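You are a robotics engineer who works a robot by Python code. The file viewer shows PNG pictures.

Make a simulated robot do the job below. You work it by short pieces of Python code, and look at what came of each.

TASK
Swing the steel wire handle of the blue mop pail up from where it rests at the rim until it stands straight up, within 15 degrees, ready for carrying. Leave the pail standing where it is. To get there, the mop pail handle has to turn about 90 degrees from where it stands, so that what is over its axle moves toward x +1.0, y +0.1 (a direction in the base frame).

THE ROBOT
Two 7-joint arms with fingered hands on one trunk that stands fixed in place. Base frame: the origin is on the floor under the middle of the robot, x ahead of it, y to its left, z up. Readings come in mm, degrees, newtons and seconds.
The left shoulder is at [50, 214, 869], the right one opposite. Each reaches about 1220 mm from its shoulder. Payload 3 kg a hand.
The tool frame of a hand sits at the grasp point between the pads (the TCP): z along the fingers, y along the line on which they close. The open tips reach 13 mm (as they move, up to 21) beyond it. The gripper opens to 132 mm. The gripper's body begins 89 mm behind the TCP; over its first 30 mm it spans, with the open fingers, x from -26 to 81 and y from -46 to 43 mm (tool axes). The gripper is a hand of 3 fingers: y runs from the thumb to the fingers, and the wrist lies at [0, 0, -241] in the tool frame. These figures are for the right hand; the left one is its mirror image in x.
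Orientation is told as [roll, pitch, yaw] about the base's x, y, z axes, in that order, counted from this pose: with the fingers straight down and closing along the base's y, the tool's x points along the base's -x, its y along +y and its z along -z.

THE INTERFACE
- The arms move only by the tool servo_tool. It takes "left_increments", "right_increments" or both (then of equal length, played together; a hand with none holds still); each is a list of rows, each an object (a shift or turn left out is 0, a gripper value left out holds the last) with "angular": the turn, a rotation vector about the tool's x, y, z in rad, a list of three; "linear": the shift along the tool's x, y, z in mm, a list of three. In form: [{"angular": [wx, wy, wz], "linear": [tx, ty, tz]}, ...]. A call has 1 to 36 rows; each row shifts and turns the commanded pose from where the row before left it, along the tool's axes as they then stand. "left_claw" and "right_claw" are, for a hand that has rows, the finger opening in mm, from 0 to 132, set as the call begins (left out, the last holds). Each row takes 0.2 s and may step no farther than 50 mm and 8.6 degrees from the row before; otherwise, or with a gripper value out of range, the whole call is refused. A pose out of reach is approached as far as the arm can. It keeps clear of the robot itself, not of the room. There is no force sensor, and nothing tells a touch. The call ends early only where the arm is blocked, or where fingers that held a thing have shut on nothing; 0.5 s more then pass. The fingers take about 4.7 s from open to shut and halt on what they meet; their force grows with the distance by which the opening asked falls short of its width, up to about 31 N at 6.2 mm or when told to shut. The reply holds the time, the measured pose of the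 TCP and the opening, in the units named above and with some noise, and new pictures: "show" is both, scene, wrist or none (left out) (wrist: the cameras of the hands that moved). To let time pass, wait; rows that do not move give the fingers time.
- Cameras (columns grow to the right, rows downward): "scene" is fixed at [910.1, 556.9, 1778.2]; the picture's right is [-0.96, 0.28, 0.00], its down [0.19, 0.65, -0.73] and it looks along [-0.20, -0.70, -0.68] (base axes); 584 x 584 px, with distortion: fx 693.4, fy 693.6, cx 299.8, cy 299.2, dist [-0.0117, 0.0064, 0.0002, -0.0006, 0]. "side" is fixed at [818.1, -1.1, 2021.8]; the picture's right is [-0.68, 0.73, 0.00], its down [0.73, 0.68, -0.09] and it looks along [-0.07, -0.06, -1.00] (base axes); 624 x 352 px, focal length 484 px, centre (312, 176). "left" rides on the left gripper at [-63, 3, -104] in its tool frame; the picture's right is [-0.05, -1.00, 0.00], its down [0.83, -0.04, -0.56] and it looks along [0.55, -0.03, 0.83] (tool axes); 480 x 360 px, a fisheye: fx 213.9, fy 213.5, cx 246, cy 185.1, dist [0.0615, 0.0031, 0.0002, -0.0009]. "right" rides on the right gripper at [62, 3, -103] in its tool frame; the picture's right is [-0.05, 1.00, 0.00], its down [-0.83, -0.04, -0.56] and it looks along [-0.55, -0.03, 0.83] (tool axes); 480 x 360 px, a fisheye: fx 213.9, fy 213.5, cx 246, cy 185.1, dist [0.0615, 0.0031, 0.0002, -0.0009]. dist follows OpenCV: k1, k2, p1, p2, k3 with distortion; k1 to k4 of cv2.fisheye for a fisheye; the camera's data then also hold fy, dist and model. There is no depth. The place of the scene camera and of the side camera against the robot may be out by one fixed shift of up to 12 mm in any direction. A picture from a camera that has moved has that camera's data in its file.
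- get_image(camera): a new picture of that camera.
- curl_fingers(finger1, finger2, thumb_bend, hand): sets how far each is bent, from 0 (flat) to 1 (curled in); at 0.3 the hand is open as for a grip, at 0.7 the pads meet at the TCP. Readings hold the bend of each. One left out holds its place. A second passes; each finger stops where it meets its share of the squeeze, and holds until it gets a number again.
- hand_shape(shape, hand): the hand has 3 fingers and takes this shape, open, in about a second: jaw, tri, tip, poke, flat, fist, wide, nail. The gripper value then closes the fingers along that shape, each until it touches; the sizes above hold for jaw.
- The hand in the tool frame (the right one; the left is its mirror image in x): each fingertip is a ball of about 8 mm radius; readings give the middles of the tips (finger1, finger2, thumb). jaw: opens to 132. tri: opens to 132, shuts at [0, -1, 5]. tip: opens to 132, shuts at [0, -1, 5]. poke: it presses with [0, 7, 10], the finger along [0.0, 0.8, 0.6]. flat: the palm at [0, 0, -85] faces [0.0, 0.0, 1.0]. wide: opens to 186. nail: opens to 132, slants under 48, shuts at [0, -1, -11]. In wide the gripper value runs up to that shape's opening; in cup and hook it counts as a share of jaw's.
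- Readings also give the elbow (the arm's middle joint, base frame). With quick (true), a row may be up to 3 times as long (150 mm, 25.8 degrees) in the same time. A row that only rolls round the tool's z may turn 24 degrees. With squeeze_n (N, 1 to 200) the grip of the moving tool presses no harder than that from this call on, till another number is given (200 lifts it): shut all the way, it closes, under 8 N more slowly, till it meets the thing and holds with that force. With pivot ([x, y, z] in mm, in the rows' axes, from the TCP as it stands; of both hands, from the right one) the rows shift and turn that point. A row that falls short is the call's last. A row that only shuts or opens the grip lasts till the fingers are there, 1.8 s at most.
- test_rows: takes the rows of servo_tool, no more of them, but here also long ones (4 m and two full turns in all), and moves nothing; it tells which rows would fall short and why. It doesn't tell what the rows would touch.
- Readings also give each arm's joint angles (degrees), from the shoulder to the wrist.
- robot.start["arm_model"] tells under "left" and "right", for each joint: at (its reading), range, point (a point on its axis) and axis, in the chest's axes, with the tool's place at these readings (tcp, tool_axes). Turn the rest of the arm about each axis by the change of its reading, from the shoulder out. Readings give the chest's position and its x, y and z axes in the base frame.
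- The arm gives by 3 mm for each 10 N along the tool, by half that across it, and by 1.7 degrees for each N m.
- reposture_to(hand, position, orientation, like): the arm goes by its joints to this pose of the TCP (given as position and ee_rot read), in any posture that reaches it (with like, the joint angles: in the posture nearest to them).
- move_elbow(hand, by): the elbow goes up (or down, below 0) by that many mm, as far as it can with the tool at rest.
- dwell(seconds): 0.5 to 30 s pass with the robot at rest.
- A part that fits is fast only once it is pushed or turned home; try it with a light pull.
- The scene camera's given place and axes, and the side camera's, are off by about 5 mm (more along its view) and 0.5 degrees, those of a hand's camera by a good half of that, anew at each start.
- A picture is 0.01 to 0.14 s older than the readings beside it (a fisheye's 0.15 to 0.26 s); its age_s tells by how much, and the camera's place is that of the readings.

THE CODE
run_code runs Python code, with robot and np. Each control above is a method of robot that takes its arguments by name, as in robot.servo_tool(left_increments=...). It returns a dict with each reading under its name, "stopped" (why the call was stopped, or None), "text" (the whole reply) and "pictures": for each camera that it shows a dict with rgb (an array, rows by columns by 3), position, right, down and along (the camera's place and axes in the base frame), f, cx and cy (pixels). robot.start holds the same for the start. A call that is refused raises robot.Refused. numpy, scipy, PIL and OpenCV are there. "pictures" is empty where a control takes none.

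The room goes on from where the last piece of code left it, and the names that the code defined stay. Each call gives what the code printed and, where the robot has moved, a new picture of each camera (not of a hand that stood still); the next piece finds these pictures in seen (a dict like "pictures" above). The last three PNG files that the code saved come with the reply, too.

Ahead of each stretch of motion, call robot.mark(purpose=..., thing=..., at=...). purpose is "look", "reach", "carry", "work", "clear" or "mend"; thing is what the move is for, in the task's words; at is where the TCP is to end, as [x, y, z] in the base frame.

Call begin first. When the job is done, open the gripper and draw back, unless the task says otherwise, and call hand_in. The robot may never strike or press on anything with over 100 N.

Request:
begin()

```text
The code runs in /workdir/runs/start0.
clock: 0.0
left_position: [558.9, 214.1, 1158.8]
left_ee_rot: [0.0, 0.0, 0.0]
left_gripper_width: 131.9
left_shape: jaw
left_bend: [0.3, 0.3, 0.3]
left_fingertips: [[-11.7, 74.6, 5.2], [12.0, 73.3, 4.9], [0.1, -75.0, 4.5]]
left_joint angles: [-0.3, 5.9, 0.2, 15.4, -0.3, 33.6, 90.1]
left_elbow: [309.4, 214.6, 1465.8]
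right_position: [559.5, -213.8, 1160.1]
right_ee_rot: [0.0, 0.0, 0.0]
right_gripper_width: 132.1
right_shape: jaw
right_bend: [0.3, 0.3, 0.3]
right_fingertips: [[12.1, 75.3, 4.5], [-11.9, 74.3, 5.3], [-0.4, -74.8, 4.1]]
right_joint angles: [3.3, 5.9, -2.0, 15.4, 3.8, 33.6, -91.4]
right_elbow: [309.2, -207.5, 1467.9]
chest position: [-0.7, 0.3, 953.3]
chest axes: [[1.0, 0.0, 0.0], [0.0, 1.0, 0.0], [0.0, 0.0, 1.0]]
at 0 s; pictures: scene, right, left, side
```

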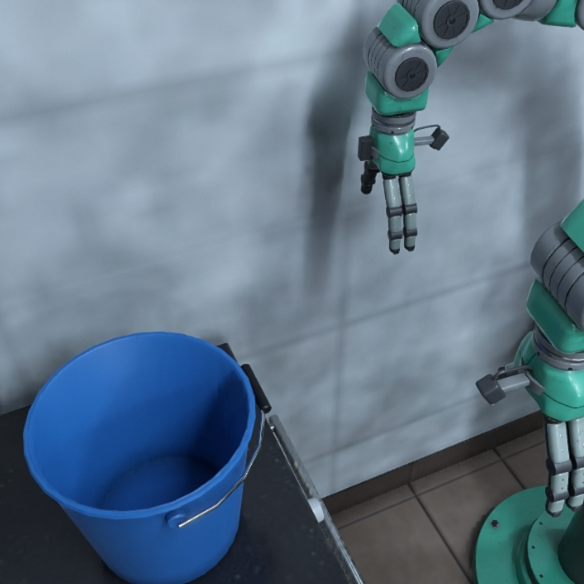

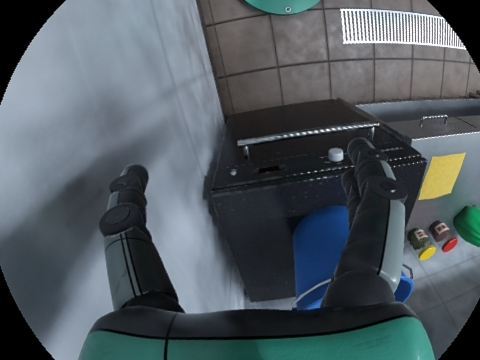

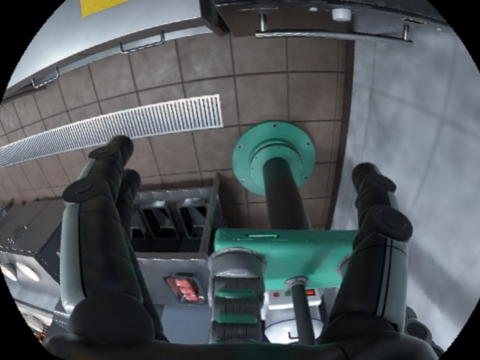

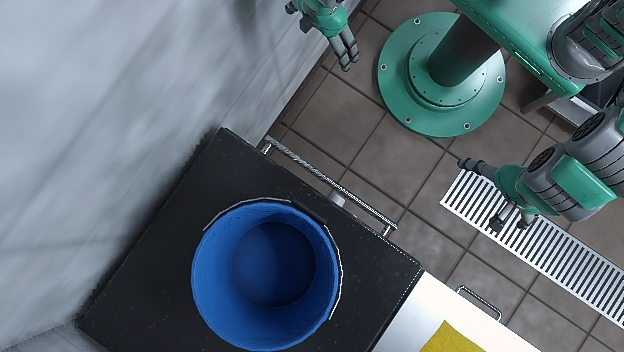

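```python
from PIL import Image
import json
S=robot.start
print(S.keys())
for k,v in S['pictures'].items():
    print(k,{a:(b if a!='rgb' else b.shape) for a,b in v.items()})
print(S['arm_model'])
def crop(p,box,s,name):
    im=Image.fromarray(p['rgb']).crop(box); im=im.resize((im.width*s,im.height*s),Image.BICUBIC); im.save(name)
crop(S['pictures']['scene'],(10,310,330,584),4,'a.png')
crop(S['pictures']['side'],(170,170,370,352),6,'b.png')
```

```text
dict_keys(['stopped', 'text', 'clock', 'left_position', 'left_ee_rot', 'left_gripper_width', 'left_shape', 'left_bend', 'left_fingertips', 'left_joint angles', 'left_elbow', 'right_position', 'right_ee_rot', 'right_gripper_width', 'right_shape', 'right_bend', 'right_fingertips', 'right_joint angles', 'right_elbow', 'chest position', 'chest axes', 'pictures', 'arm_model'])
scene {'position': array([ 910.1,  556.9, 1778.2]), 'right': array([-0.9613,  0.2756,  0.    ]), 'down': array([ 0.1874,  0.6537, -0.7332]), 'along': array([-0.202 , -0.7048, -0.68  ]), 'f': 693.4, 'cx': 299.8, 'cy': 299.2, 'fy': 693.6, 'dist': array([-0.0117,  0.0064,  0.0002, -0.0006,  0.    ]), 'model': 'radial', 'age_s': 0.021, 'rgb': (584, 584, 3)}
right {'position': array([ 498. , -210.9, 1262.3]), 'right': array([5.290e-02, 9.986e-01, 5.000e-04]), 'down': array([ 0.8305, -0.0443,  0.5552]), 'along': array([ 0.5545, -0.029 , -0.8317]), 'f': 213.9, 'cx': 246.0, 'cy': 185.1, 'fy': 213.5, 'dist': array([ 0.0615,  0.0031,  0.0002, -0.0009]), 'model': 'fisheye', 'age_s': 0.187, 'rgb': (360, 480, 3)}
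left {'position': array([ 622.4,  219.1, 1263.8]), 'right': array([ 5.140e-02, -9.987e-01, -9.000e-04]), 'down': array([-0.8307, -0.0433,  0.555 ]), 'along': array([-0.5544, -0.0278, -0.8319]), 'f': 213.9, 'cx': 246.0, 'cy': 185.1, 'fy': 213.5, 'dist': array([ 0.0615,  0.0031,  0.0002, -0.0009]), 'model': 'fisheye', 'age_s': 0.174, 'rgb': (360, 480, 3)}
side {'position': array([ 8.1810e+02, -1.1000e+00,  2.0218e+03]), 'right': array([-0.679 ,  0.7342,  0.    ]), 'down': array([ 0.7312,  0.6762, -0.0896]), 'along': array([-0.0657, -0.0608, -0.996 ]), 'f': 483.6, 'cx': 312.0, 'cy': 176.0, 'age_s': 0.018, 'rgb': (352, 624, 3)}
{'left': {'at': [-0.26, 5.9, 0.15, 15.4, -0.3, 33.56, 90.11], 'range': [[-141.0, 141.0], [-24.0, 37.0], [-36.0, 36.0], [-17.0, 37.0], [-164.0, 164.0], [-39.0, 39.0], [-172.0, 172.0]], 'point': [[50.0, 213.7, -85.0], [73.3, 213.6, 149.5], [119.4, 213.6, 293.9], [308.6, 214.2, 513.0], [383.1, 214.1, 527.0], [559.1, 213.7, 446.5], [559.0, 213.7, 386.5]], 'axis': [[0.0, 0.0, 1.0], [0.0135, 3.0, 0.0], [-1.9052, 0.0086, 0.6084], [0.0114, 3.9999, -0.0206], [-0.9827, 0.0019, -0.1852], [0.0057, 3.0, -0.0001], [0.0003, 0.0, 1.0]], 'slides': [False, False, False, False, False, False, False], 'tcp': [559.0, 213.7, 205.2], 'tool_axes': [[-1.0, 0.0, 0.0003], [0.0, 1.0, 0.0], [-0.0003, 0.0, -1.0]]}, 'right': {'at': [3.27, 5.88, -1.95, 15.38, 3.79, 33.59, -91.37], 'range': [[-141.0, 141.0], [-24.0, 37.0], [-36.0, 36.0], [-17.0, 37.0], [-164.0, 164.0], [-39.0, 39.0], [-172.0, 172.0]], 'point': [[50.0, -213.8, -85.0], [73.2, -215.1, 149.5], [119.2, -215.1, 293.9], [308.7, -207.8, 512.7], [383.1, -209.6, 526.9], [559.0, -213.8, 446.6], [559.1, -213.8, 386.6]], 'axis': [[0.0, 0.0, -1.0], [0.1713, 2.9951, 0.0], [1.9027, -0.1088, -0.6065], [0.1453, 3.9889, -0.2598], [0.9821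, -0.0236, 0.1867], [0.0721, 2.9991, 0.0001], [0.0001, 0.0, -1.0]], 'slides': [False, False, False, False, False, False, False], 'tcp': [559.1, -213.8, 205.2], 'tool_axes': [[-1.0, 0.0001, -0.0001], [0.0001, 1.0, 0.0], [0.0001, 0.0, -1.0]]}}
at 0 s; pictures: a.png, b.png
```

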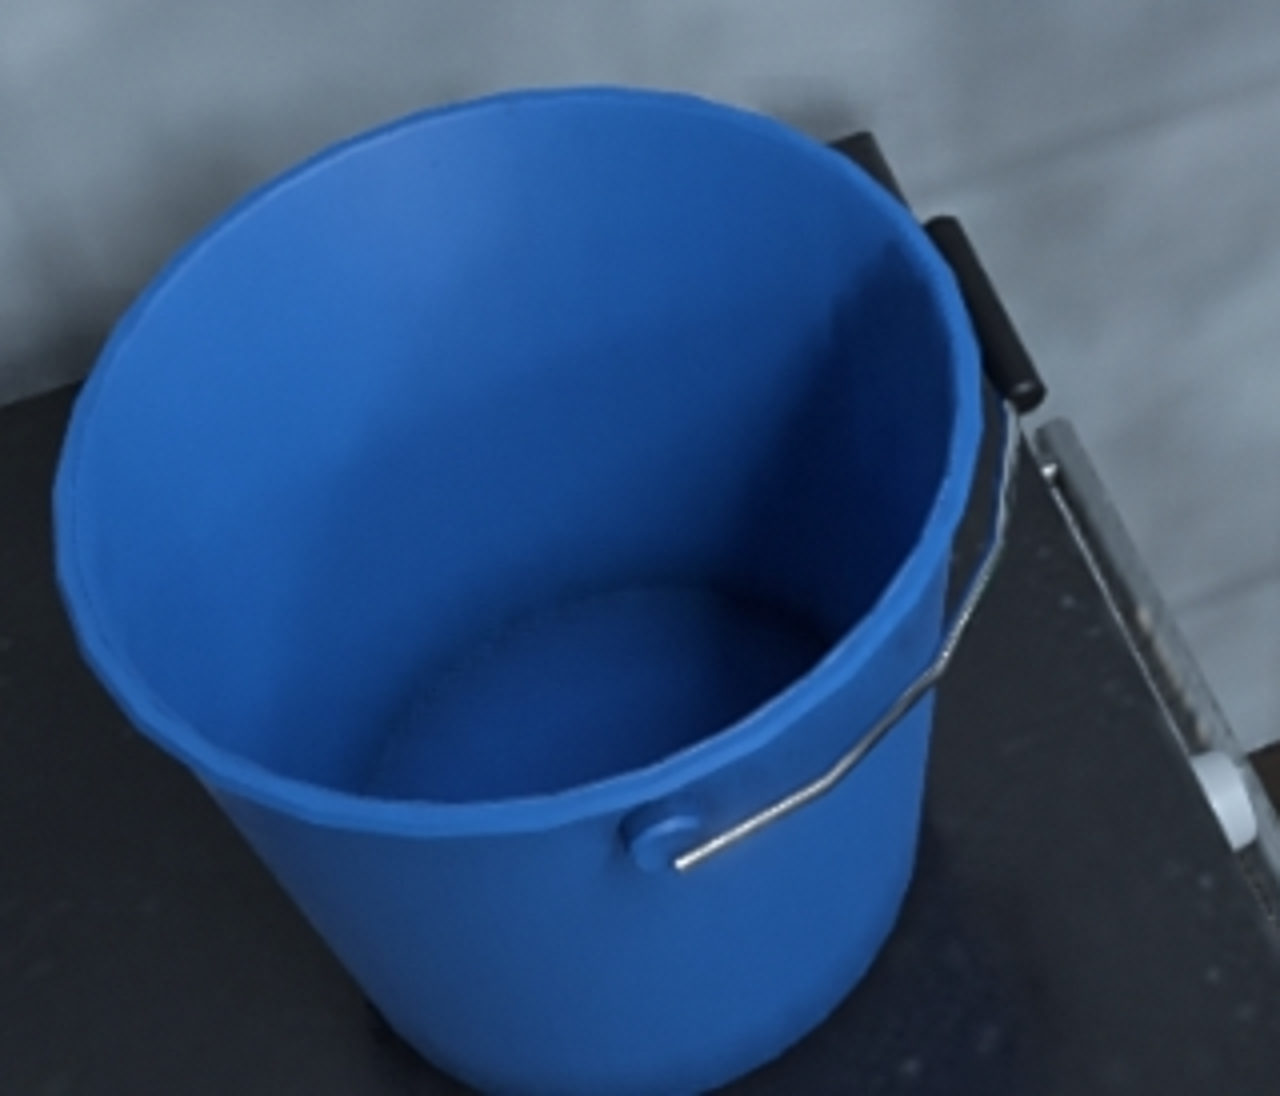

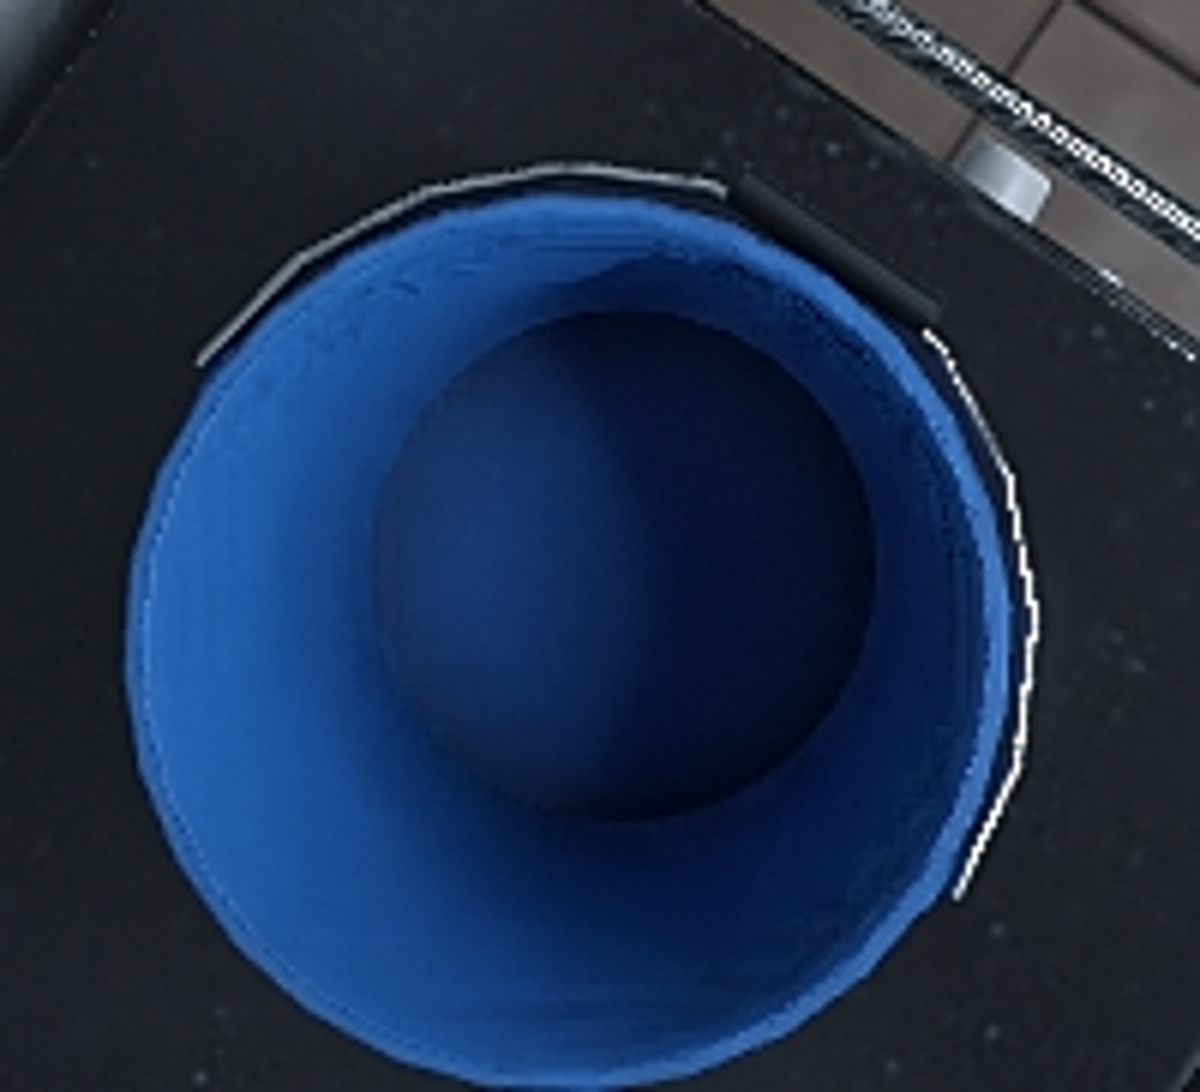

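```python
import cv2
from scipy.spatial.transform import Rotation as Ro
from scipy.optimize import least_squares
np.set_printoptions(precision=2,suppress=True)
def KD(p):
    return np.array([[p['f'],0,p['cx']],[0,p.get('fy',p['f']),p['cy']],[0,0,1.]])
def CR(p): return np.array([p['right'],p['down'],p['along']],float)
def ray(p,uv):
    uv=np.array(uv,float).reshape(1,1,2)
    if p.get('model')=='fisheye': n=cv2.fisheye.undistortPoints(uv,KD(p),np.array(p['dist'],float))[0,0]
    else: n=cv2.undistortPoints(uv,KD(p),np.array(p.get('dist',np.zeros(5)),float))[0,0]
    d=CR(p).T@np.array([n[0],n[1],1]); return np.array(p['position'],float),d/np.linalg.norm(d)
def proj(p,X):
    X=np.atleast_2d(np.array(X,float)); c=(X-p['position'])@CR(p).T
    if p.get('model')=='fisheye':
        r=np.hypot(c[:,0],c[:,1]); th=np.arctan2(r,c[:,2]); k=p['dist']
        td=th*(1+k[0]*th**2+k[1]*th**4+k[2]*th**6+k[3]*th**8)
        return np.c_[p['cx']+p['f']*td*c[:,0]/r, p['cy']+p['fy']*td*c[:,1]/r]
    return cv2.projectPoints(c.reshape(-1,1,3),np.zeros(3),np.zeros(3),KD(p),np.array(p.get('dist',np.zeros(5)),float))[0].reshape(-1,2)
def tri(rs):
    A=np.zeros((3,3));b=np.zeros(3)
    for o,d in rs:
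        M=np.eye(3)-np.outer(d,d);A+=M;b+=M@o
    X=np.linalg.solve(A,b)
    return X,[round(float(np.linalg.norm(np.cross(X-o,d))),1) for o,d in rs]
def onz(p,uv,z):
    o,d=ray(p,uv); return o+d*(z-o[2])/d[2]
sc=S['pictures']['scene'];sd=S['pictures']['side']
A=lambda x,y:(10+(x+.5)/4-.5,310+(y+.5)/4-.5)
B=lambda x,y:(170+(x+.5)/6-.5,170+(y+.5)/6-.5)
pairs={'end+y':((680,865),(958,897)),'k1':((828,783),(1018,768)),'k2':((938,672),(1036,620)),'k3':((1000,540),(1010,480)),'grip+y':((1024,395),(932,318)),'grip-y':((941,228),(735,187))}
for k,(a,b) in pairs.items(): print(k,*tri([ray(sc,A(*a)),ray(sd,B(*b))]))
crop(S['pictures']['right'],(200,80,480,360),4,'c.png')
```

```text
end+y [ 931.79  150.68 1085.25] [2.1, 2.1]
k1 [ 888.88  137.61 1086.  ] [2.6, 2.6]
k2 [ 851.27  110.73 1085.04] [2.3, 2.3]
k3 [ 824.15   74.51 1089.68] [2.4, 2.4]
grip+y [ 803.49   21.57 1086.81] [2.2, 2.2]
grip-y [ 814.48  -53.21 1087.63] [3.4, 3.4]
at 0 s; pictures: c.png
```

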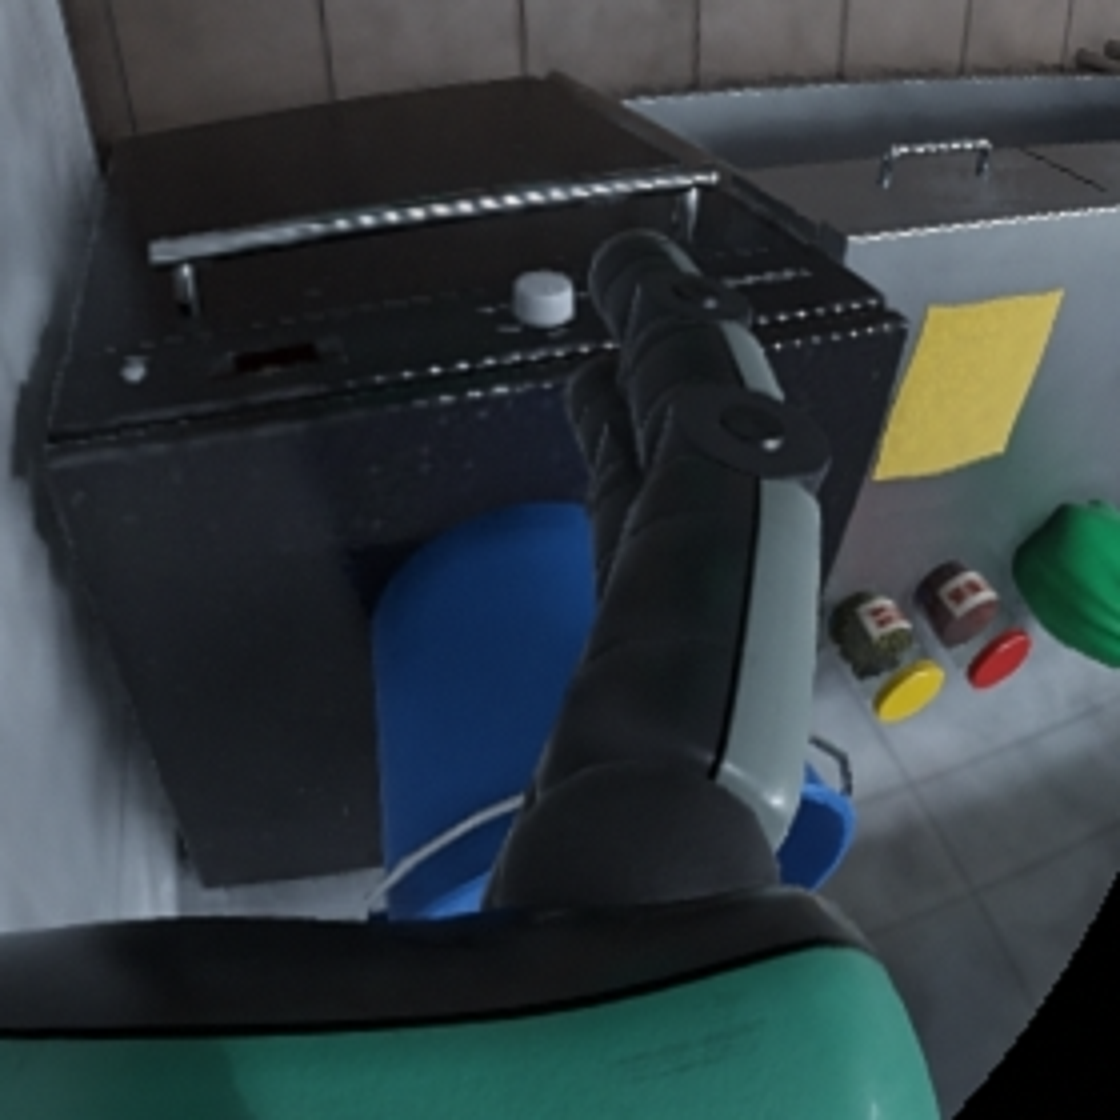

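```python
for k,b in {'end-y':(200,363),'k1':(300,260),'k2':(425,192),'k3':(572,168),'k4':(727,190),'k4+':(925,330),'end+':(958,897)}.items(): print(k,onz(sd,B(*b),1086))
rimA=[(55,500),(75,400),(130,310),(250,195),(400,122),(590,86),(700,97),(830,147),(930,230),(980,345),(972,480),(880,650),(740,765),(560,828),(400,835),(190,765),(80,640)]
rimB=[(127,650),(150,470),(230,355),(400,225),(570,193),(720,215),(850,295),(945,400),(1008,590),(1000,750),(900,935),(730,1060),(450,1080),(280,985),(160,830)]
inA=[(440,802),(550,797),(660,765),(780,700),(880,600),(950,470),(280,780),(170,718),(85,580)]
def f(x):
    r=[]
    for uv in rimA[:11]:
        P=onz(sc,A(*uv),x[2]); r.append(np.hypot(*(P[:2]-x[:2]))-x[3])
    for uv in rimA[11:]:
        P=onz(sc,A(*uv),x[2]-3); r.append(np.hypot(*(P[:2]-x[:2]))-x[3])
    for uv in rimB:
        P=onz(sd,B(*uv),x[2]); r.append(np.hypot(*(P[:2]-x[:2]))-x[3])
    return r
o=least_squares(f,[950,0,1100,140]);print(o.x,o.fun)
def Rb(rot): return Ro.from_euler('xyz',rot,degrees=True).as_matrix()@np.diag([-1,1,-1.])
from PIL import ImageDraw
def over(p,pts,box,s,name,r=2):
    im=Image.fromarray(p['rgb']).crop(box); im=im.resize((im.width*s,im.height*s),Image.BICUBIC); d=ImageDraw.Draw(im)
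    for u,v in proj(p,pts):
        x=(u+.5-box[0])*s-.5;y=(v+.5-box[1])*s-.5; d.ellipse((x-r,y-r,x+r,y+r),fill=(255,0,0))
    if name: im.save(name)
    return im
def tips(r,h): return np.array(r[h+'_position'])+np.array(r[h+'_fingertips'])@Rb(r[h+'_ee_rot']).T
T=np.r_[tips(S,'left'),tips(S,'right')]
ims=[over(sc,T,(345,165,435,265),6,None),over(sc,T,(494,430,584,530),6,None),over(sd,T,(275,0,365,100),6,None),over(sd,T,(450,145,540,245),6,None)]
W=Image.new('RGB',(1080,1200))
for i,m in enumerate(ims): W.paste(m,(540*(i%2),600*(i//2)))
W.save('a.png')
```

```text
end-y [ 975.52 -141.36 1086.  ]
k1 [ 929.96 -140.59 1086.  ]
k2 [ 886.82 -126.13 1086.  ]
k3 [ 849.02  -96.65 1086.  ]
k4 [ 820.26  -55.11 1086.  ]
k4+ [ 809.96   22.15 1086.  ]
end+ [ 933.8   150.33 1086.  ]
[ 952.61    4.19 1107.95  137.99] [-2.61 -1.39 -2.19 -1.04 -0.96  1.52  1.54  1.17  2.49  2.03  1.41  1.36
  2.39  1.02 -0.48 -1.73 -2.05  0.5   3.31 -0.45 -0.67 -2.31 -1.57 -3.28
 -2.24 -2.29 -0.61 -0.77  0.9   2.66  1.58  2.76]
at 0 s; pictures: a.png
```

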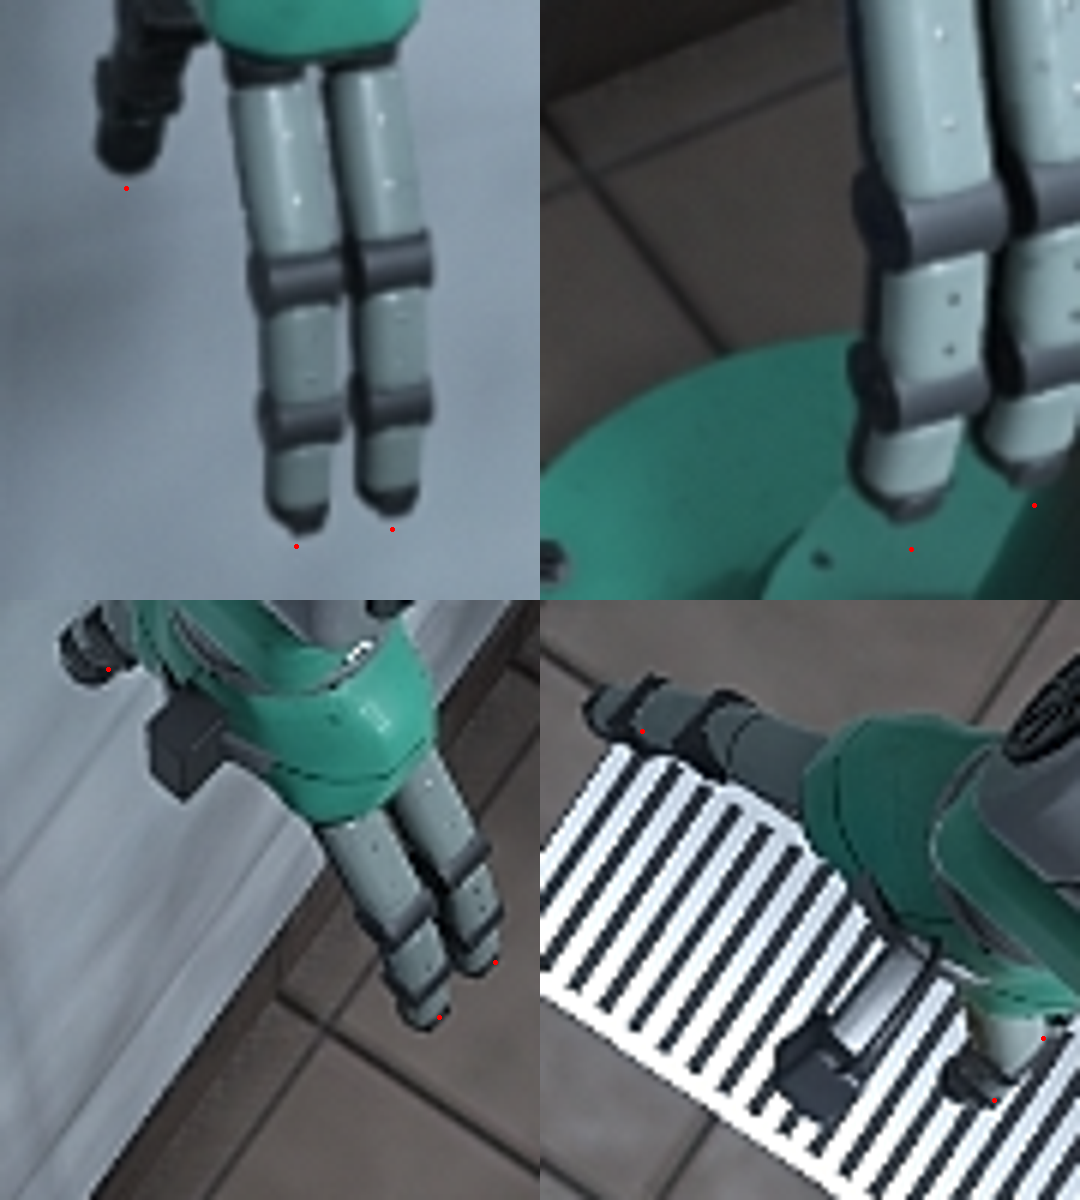

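```python
def C(box,s,x,y): return (box[0]+(x+.5)/s-.5,box[1]+(y+.5)/s-.5)
print(T)
# T: L f1(+x), L f2, L thumb, R f1(-x), R f2(+x), R thumb
obs_sc={5:C((345,165),6,128,146),4:C((345,165),6,298,503),3:C((345,165),6,388,487),0:C((494,430),6,903-540,479),1:C((494,430),6,1024-540,441)}
obs_sd={5:C((275,0),6,90,58),4:C((275,0),6,423,404),3:C((275,0),6,473,350),2:C((450,145),6,611-540,108),0:C((450,145),6,972-540,482)}
for i in (5,4,3,0):
    X,e=tri([ray(sc,obs_sc[i]),ray(sd,obs_sd[i])]); print(i,X-T[i],e)
for i in obs_sc: print('sc',i,proj(sc,T[i])[0]-obs_sc[i])
for i in obs_sd: print('sd',i,proj(sd,T[i])[0]-obs_sd[i])
def avg(cam,n=8):
    ps=[robot.get_image(camera=cam)['pictures'][cam] for _ in range(n)]
    p=dict(ps[0]); p['rgb']=np.mean([q['rgb'] for q in ps],0).astype(np.uint8)
    for k in ('position','right','down','along'): p[k]=np.mean([q[k] for q in ps],0)
    return p
def gam(p,g=.55):
    q=dict(p); q['rgb']=(255*(p['rgb']/255.)**g).astype(np.uint8); return q
sc0=avg('scene');sd0=avg('side')
crop(gam(sc0),(210,335,300,455),9,'a.png');crop(gam(sd0),(265,180,355,260),12,'b.png')
```

```text
[[ 570.6  288.7 1153.6]
 [ 546.9  287.4 1153.9]
 [ 558.8  139.1 1154.3]
 [ 547.4 -138.5 1155.6]
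 [ 571.4 -139.5 1154.8]
 [ 559.9 -288.6 1156. ]]
5 [ 2.3  -2.26 11.83] [2.5, 2.5]
4 [ 1.13 -4.44  9.63] [2.1, 2.1]
3 [ 2.23 -5.67  8.41] [2.2, 2.2]
0 [ 0.11 -9.46  6.07] [2.1, 2.1]
sc 5 [-0.23  7.15]
sc 4 [-0.23  7.33]
sc 3 [0.81 7.04]
sc 0 [ 1.45 11.83]
sc 1 [ 1.73 10.81]
sd 5 [3.13 1.94]
sd 4 [2.8 2.2]
sd 3 [3.7  2.07]
sd 2 [5.22 3.96]
sd 0 [3.73 3.05]
at 0 s; pictures: a.png, b.png
```

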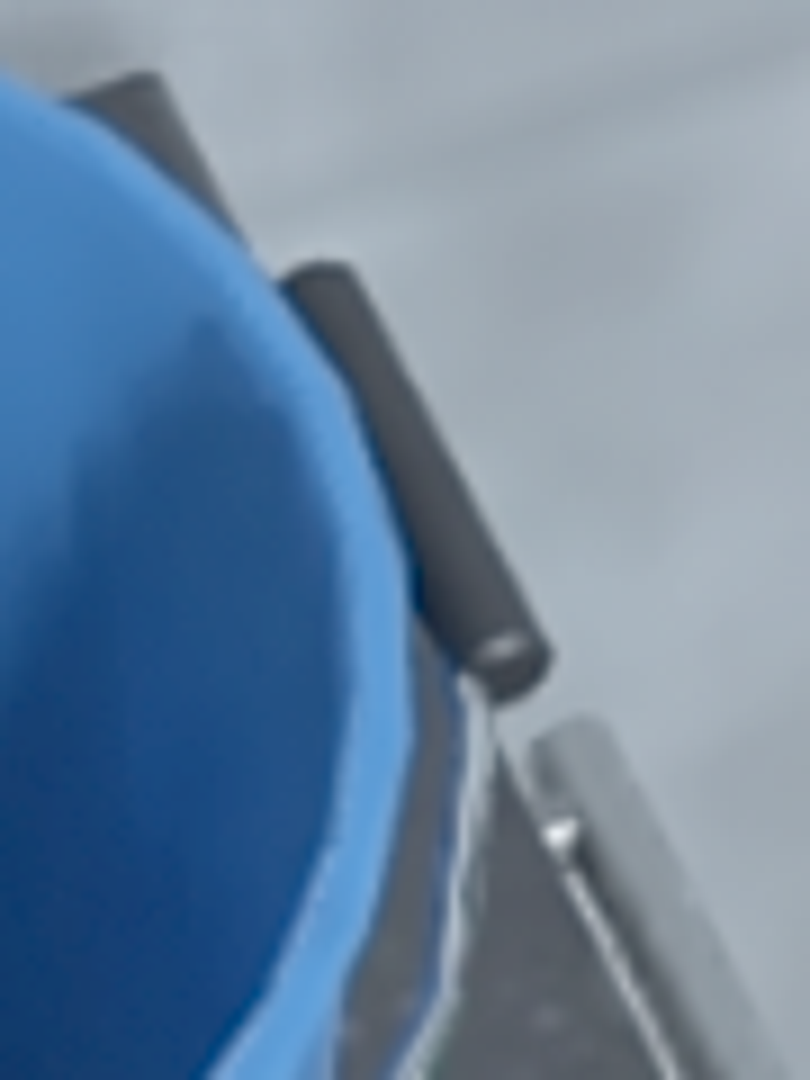

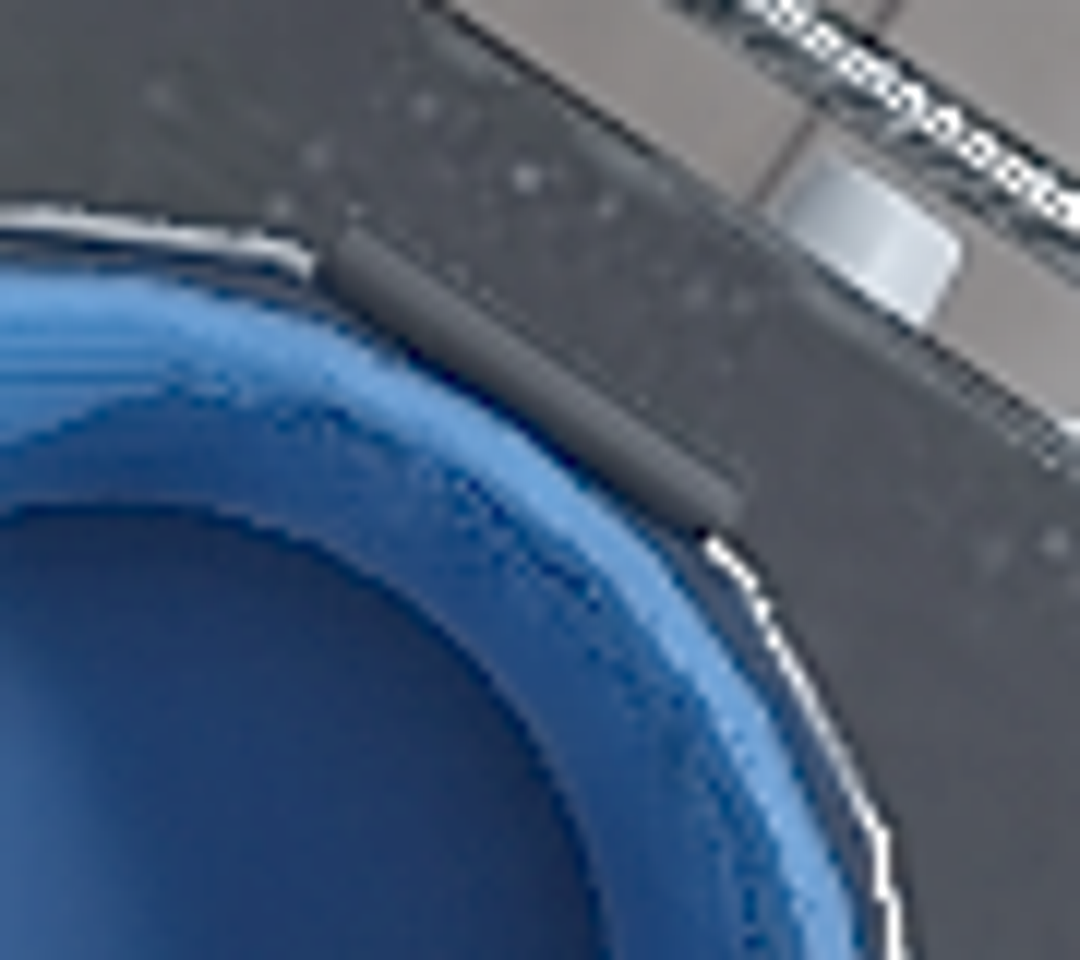

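```python
Cc=np.array([953,10,1077.5]); yaw=np.radians(8.15); fw=np.array([np.cos(yaw),np.sin(yaw),0]); ax=np.array([-fw[1],fw[0],0]); up=np.array([0,0,1.]); Rh=147
def Rt(pitch):
    a=np.radians(pitch); z=fw*np.cos(a)-up*np.sin(a); x=ax; return np.c_[x,np.cross(z,x),z]
def G(th,R=None):
    t=np.radians(th); return Cc+(R or Rh)*(-fw*np.cos(t)+up*np.sin(t))
def rows(p0,R0,poses):
    out=[]
    for p,R in poses:
        out.append({'linear':(R0.T@(p-p0)).tolist(),'angular':Ro.from_matrix(R0.T@R).as_rotvec().tolist()}); p0,R0=p,R
    return out
p0=np.array([559.1,-213.8,1159.3]);R0=Rb([0,0,0])
for pe in (0,10,20,30,45):
    poses=[(G(0)-fw*70+up*8,Rt(0)),(G(0)+up*8,Rt(0))]+[(G(t),Rt(pe*t/90)) for t in range(10,91,10)]
    r=robot.test_rows(right_increments=rows(p0,R0,poses)); print(pe,r['text'])
```

```text
0 every row is in reach
right fingertips at the last pose, as now bent (base frame): [[956.0, 23.0, 1298.0], [960.0, -1.0, 1298.0], [957.0, 11.0, 1149.0]]
10 every row is in reach
right fingertips at the last pose, as now bent (base frame): [[969.0, 24.0, 1296.0], [972.0, 1.0, 1296.0], [944.0, 9.0, 1150.0]]
20 every row is in reach
right fingertips at the last pose, as now bent (base frame): [[981.0, 26.0, 1292.0], [984.0, 2.0, 1292.0], [931.0, 7.0, 1152.0]]
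30 every row is in reach
right fingertips at the last pose, as now bent (base frame): [[992.0, 28.0, 1286.0], [996.0, 4.0, 1286.0], [919.0, 5.0, 1157.0]]
45 right hand would fall short: row 11 (row 11: the arm can't take that pose from this posture; short by 17.0 mm and 3.0 degrees; no clear posture reaches the last pose from here; it does with the tool turned by [9.0, -9.0, 8.0] degrees about the base axes)
right fingertips at the last pose, as now bent (base frame): [[1006.0, 30.0, 1273.0], [1010.0, 6.0, 1273.0], [903.0, 3.0, 1168.0]]
at 0 s; pictures: scene, side
```

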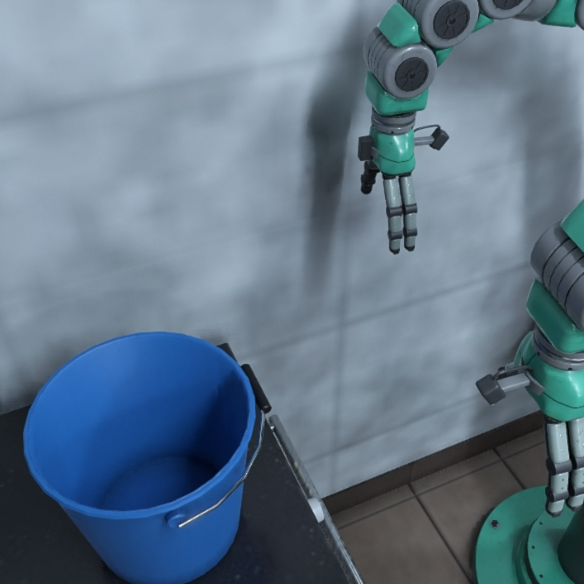

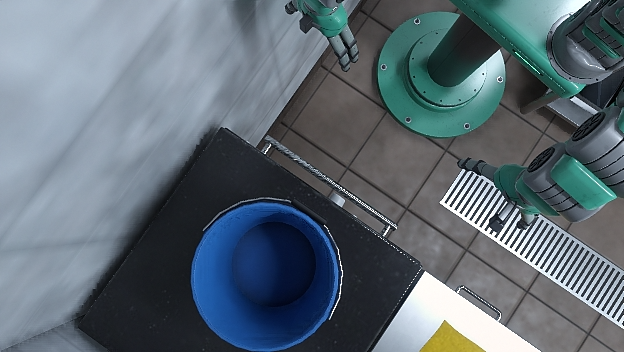

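```python
def prof(n,k=3):
    v=np.minimum(np.minimum(np.arange(1,n+1),np.arange(n,0,-1)),k).astype(float); return np.cumsum(v)/v.sum()
p1=G(0)-fw*60+up*10
poses=[]
for s in prof(20):
    R=Ro.from_euler('z',yaw*s).as_matrix()@Ro.from_euler('y',-np.pi/2*s).as_matrix()@R0@Ro.from_euler('z',np.pi/2*s).as_matrix()
    w0=p0-241*R0[:,2]; w1=p1-241*Rt(0)[:,2]
    pw=w0+(w1-w0)*s+241*R[:,2]; pl=p0+(p1-p0)*s
    poses.append((.5*(pw+pl),R))
print(np.abs(poses[-1][1]-Rt(0)).max()); print(np.array([p for p,_ in poses])[::3])
rw=rows(p0,R0,poses)
t=robot.test_rows(right_increments=rw);print(t['text'])
if 'every row is in reach' in t['text']:
    robot.mark(purpose='reach',thing='mop pail handle',at=p1.tolist())
    r=robot.servo_tool(right_increments=rw,right_claw=48); print(r['text']); pc,Rc=poses[-1]
```

```text
2.5128020953778704e-16
[[ 563.9  -210.51 1155.79]
 [ 601.9  -183.5  1131.36]
 [ 642.52 -151.82 1111.34]
 [ 678.94 -119.06 1098.44]
 [ 709.46  -85.67 1091.35]
 [ 732.77  -52.23 1088.36]
 [ 746.79  -22.95 1087.56]]
every row is in reach
right fingertips at the last pose, as now bent (base frame): [[751.0, -7.0, 1161.0], [755.0, -30.0, 1161.0], [752.0, -19.0, 1012.0]]
clock: 4.5
left_position: [558.9, 214.2, 1158.8]
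left_ee_rot: [0.0, 0.0, 0.0]
left_gripper_width: 131.9
left_shape: jaw
left_bend: [0.3, 0.3, 0.3]
left_fingertips: [[-11.7, 74.6, 5.2], [12.0, 73.3, 4.9], [0.1, -75.0, 4.5]]
left_joint angles: [-0.3, 5.9, 0.1, 15.4, -0.3, 33.6, 90.1]
left_elbow: [309.4, 214.6, 1465.8]
right_position: [748.4, -19.7, 1087.8]
right_ee_rot: [89.9, 0.1, -81.7]
right_gripper_width: 48.2
right_shape: jaw
right_bend: [0.55, 0.55, 0.55]
right_fingertips: [[11.9, 32.0, 5.5], [-11.4, 32.3, 4.9], [0.2, -33.1, 3.3]]
right_joint angles: [-23.0, 7.5, 20.4, 34.5, -2.7, -24.9, -36.3]
right_elbow: [373.6, -204.8, 1271.9]
right joints allow a turn about the tool's z of: [230.0, -220.0]
chest position: [-0.7, 0.3, 953.3]
chest axes: [[1.0, 0.0, 0.0], [0.0, 1.0, 0.0], [0.0, 0.0, 1.0]]
at 4 s; pictures: scene, right, side
```

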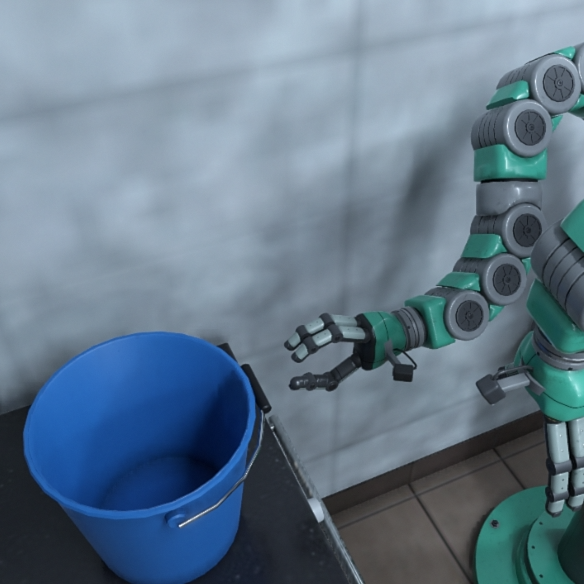

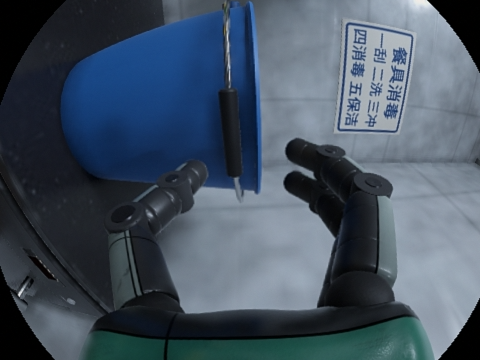

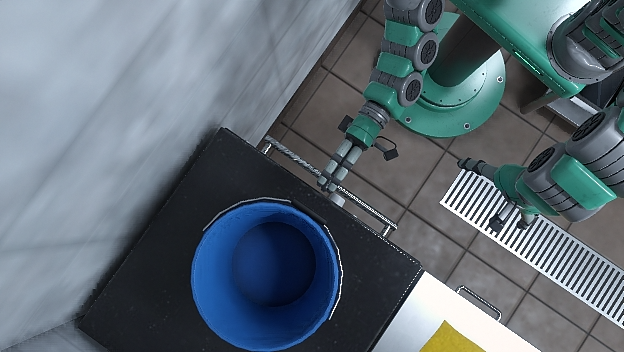

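```python
sc1=avg('scene');sd1=avg('side');wr1=avg('right')
T1=tips(r,'right');print(T1)
off=np.array([1.5,-5.5,8.5])
rim=np.array([[951.1+138*np.cos(a),9.7+138*np.sin(a),1099.5] for a in np.radians(np.arange(0,360,10))])
gp=np.array([G(0)+ax*38,G(0),G(0)-ax*38])
over(gam(wr1,.7),np.r_[T1,rim,gp],(90,0,410,280),4,'a.png')
over(gam(sc1,.7),np.r_[T1,gp]+off,(220,295,400,425),7,'b.png')
over(gam(sd1,.7),np.r_[T1,gp]+off,(270,130,390,240),9,'c.png')
```

```text
[[ 752.19   -7.18 1119.81]
 [ 754.96  -30.32 1120.07]
 [ 751.57  -18.98 1054.69]]
at 4 s; pictures: a.png, b.png, c.png
```

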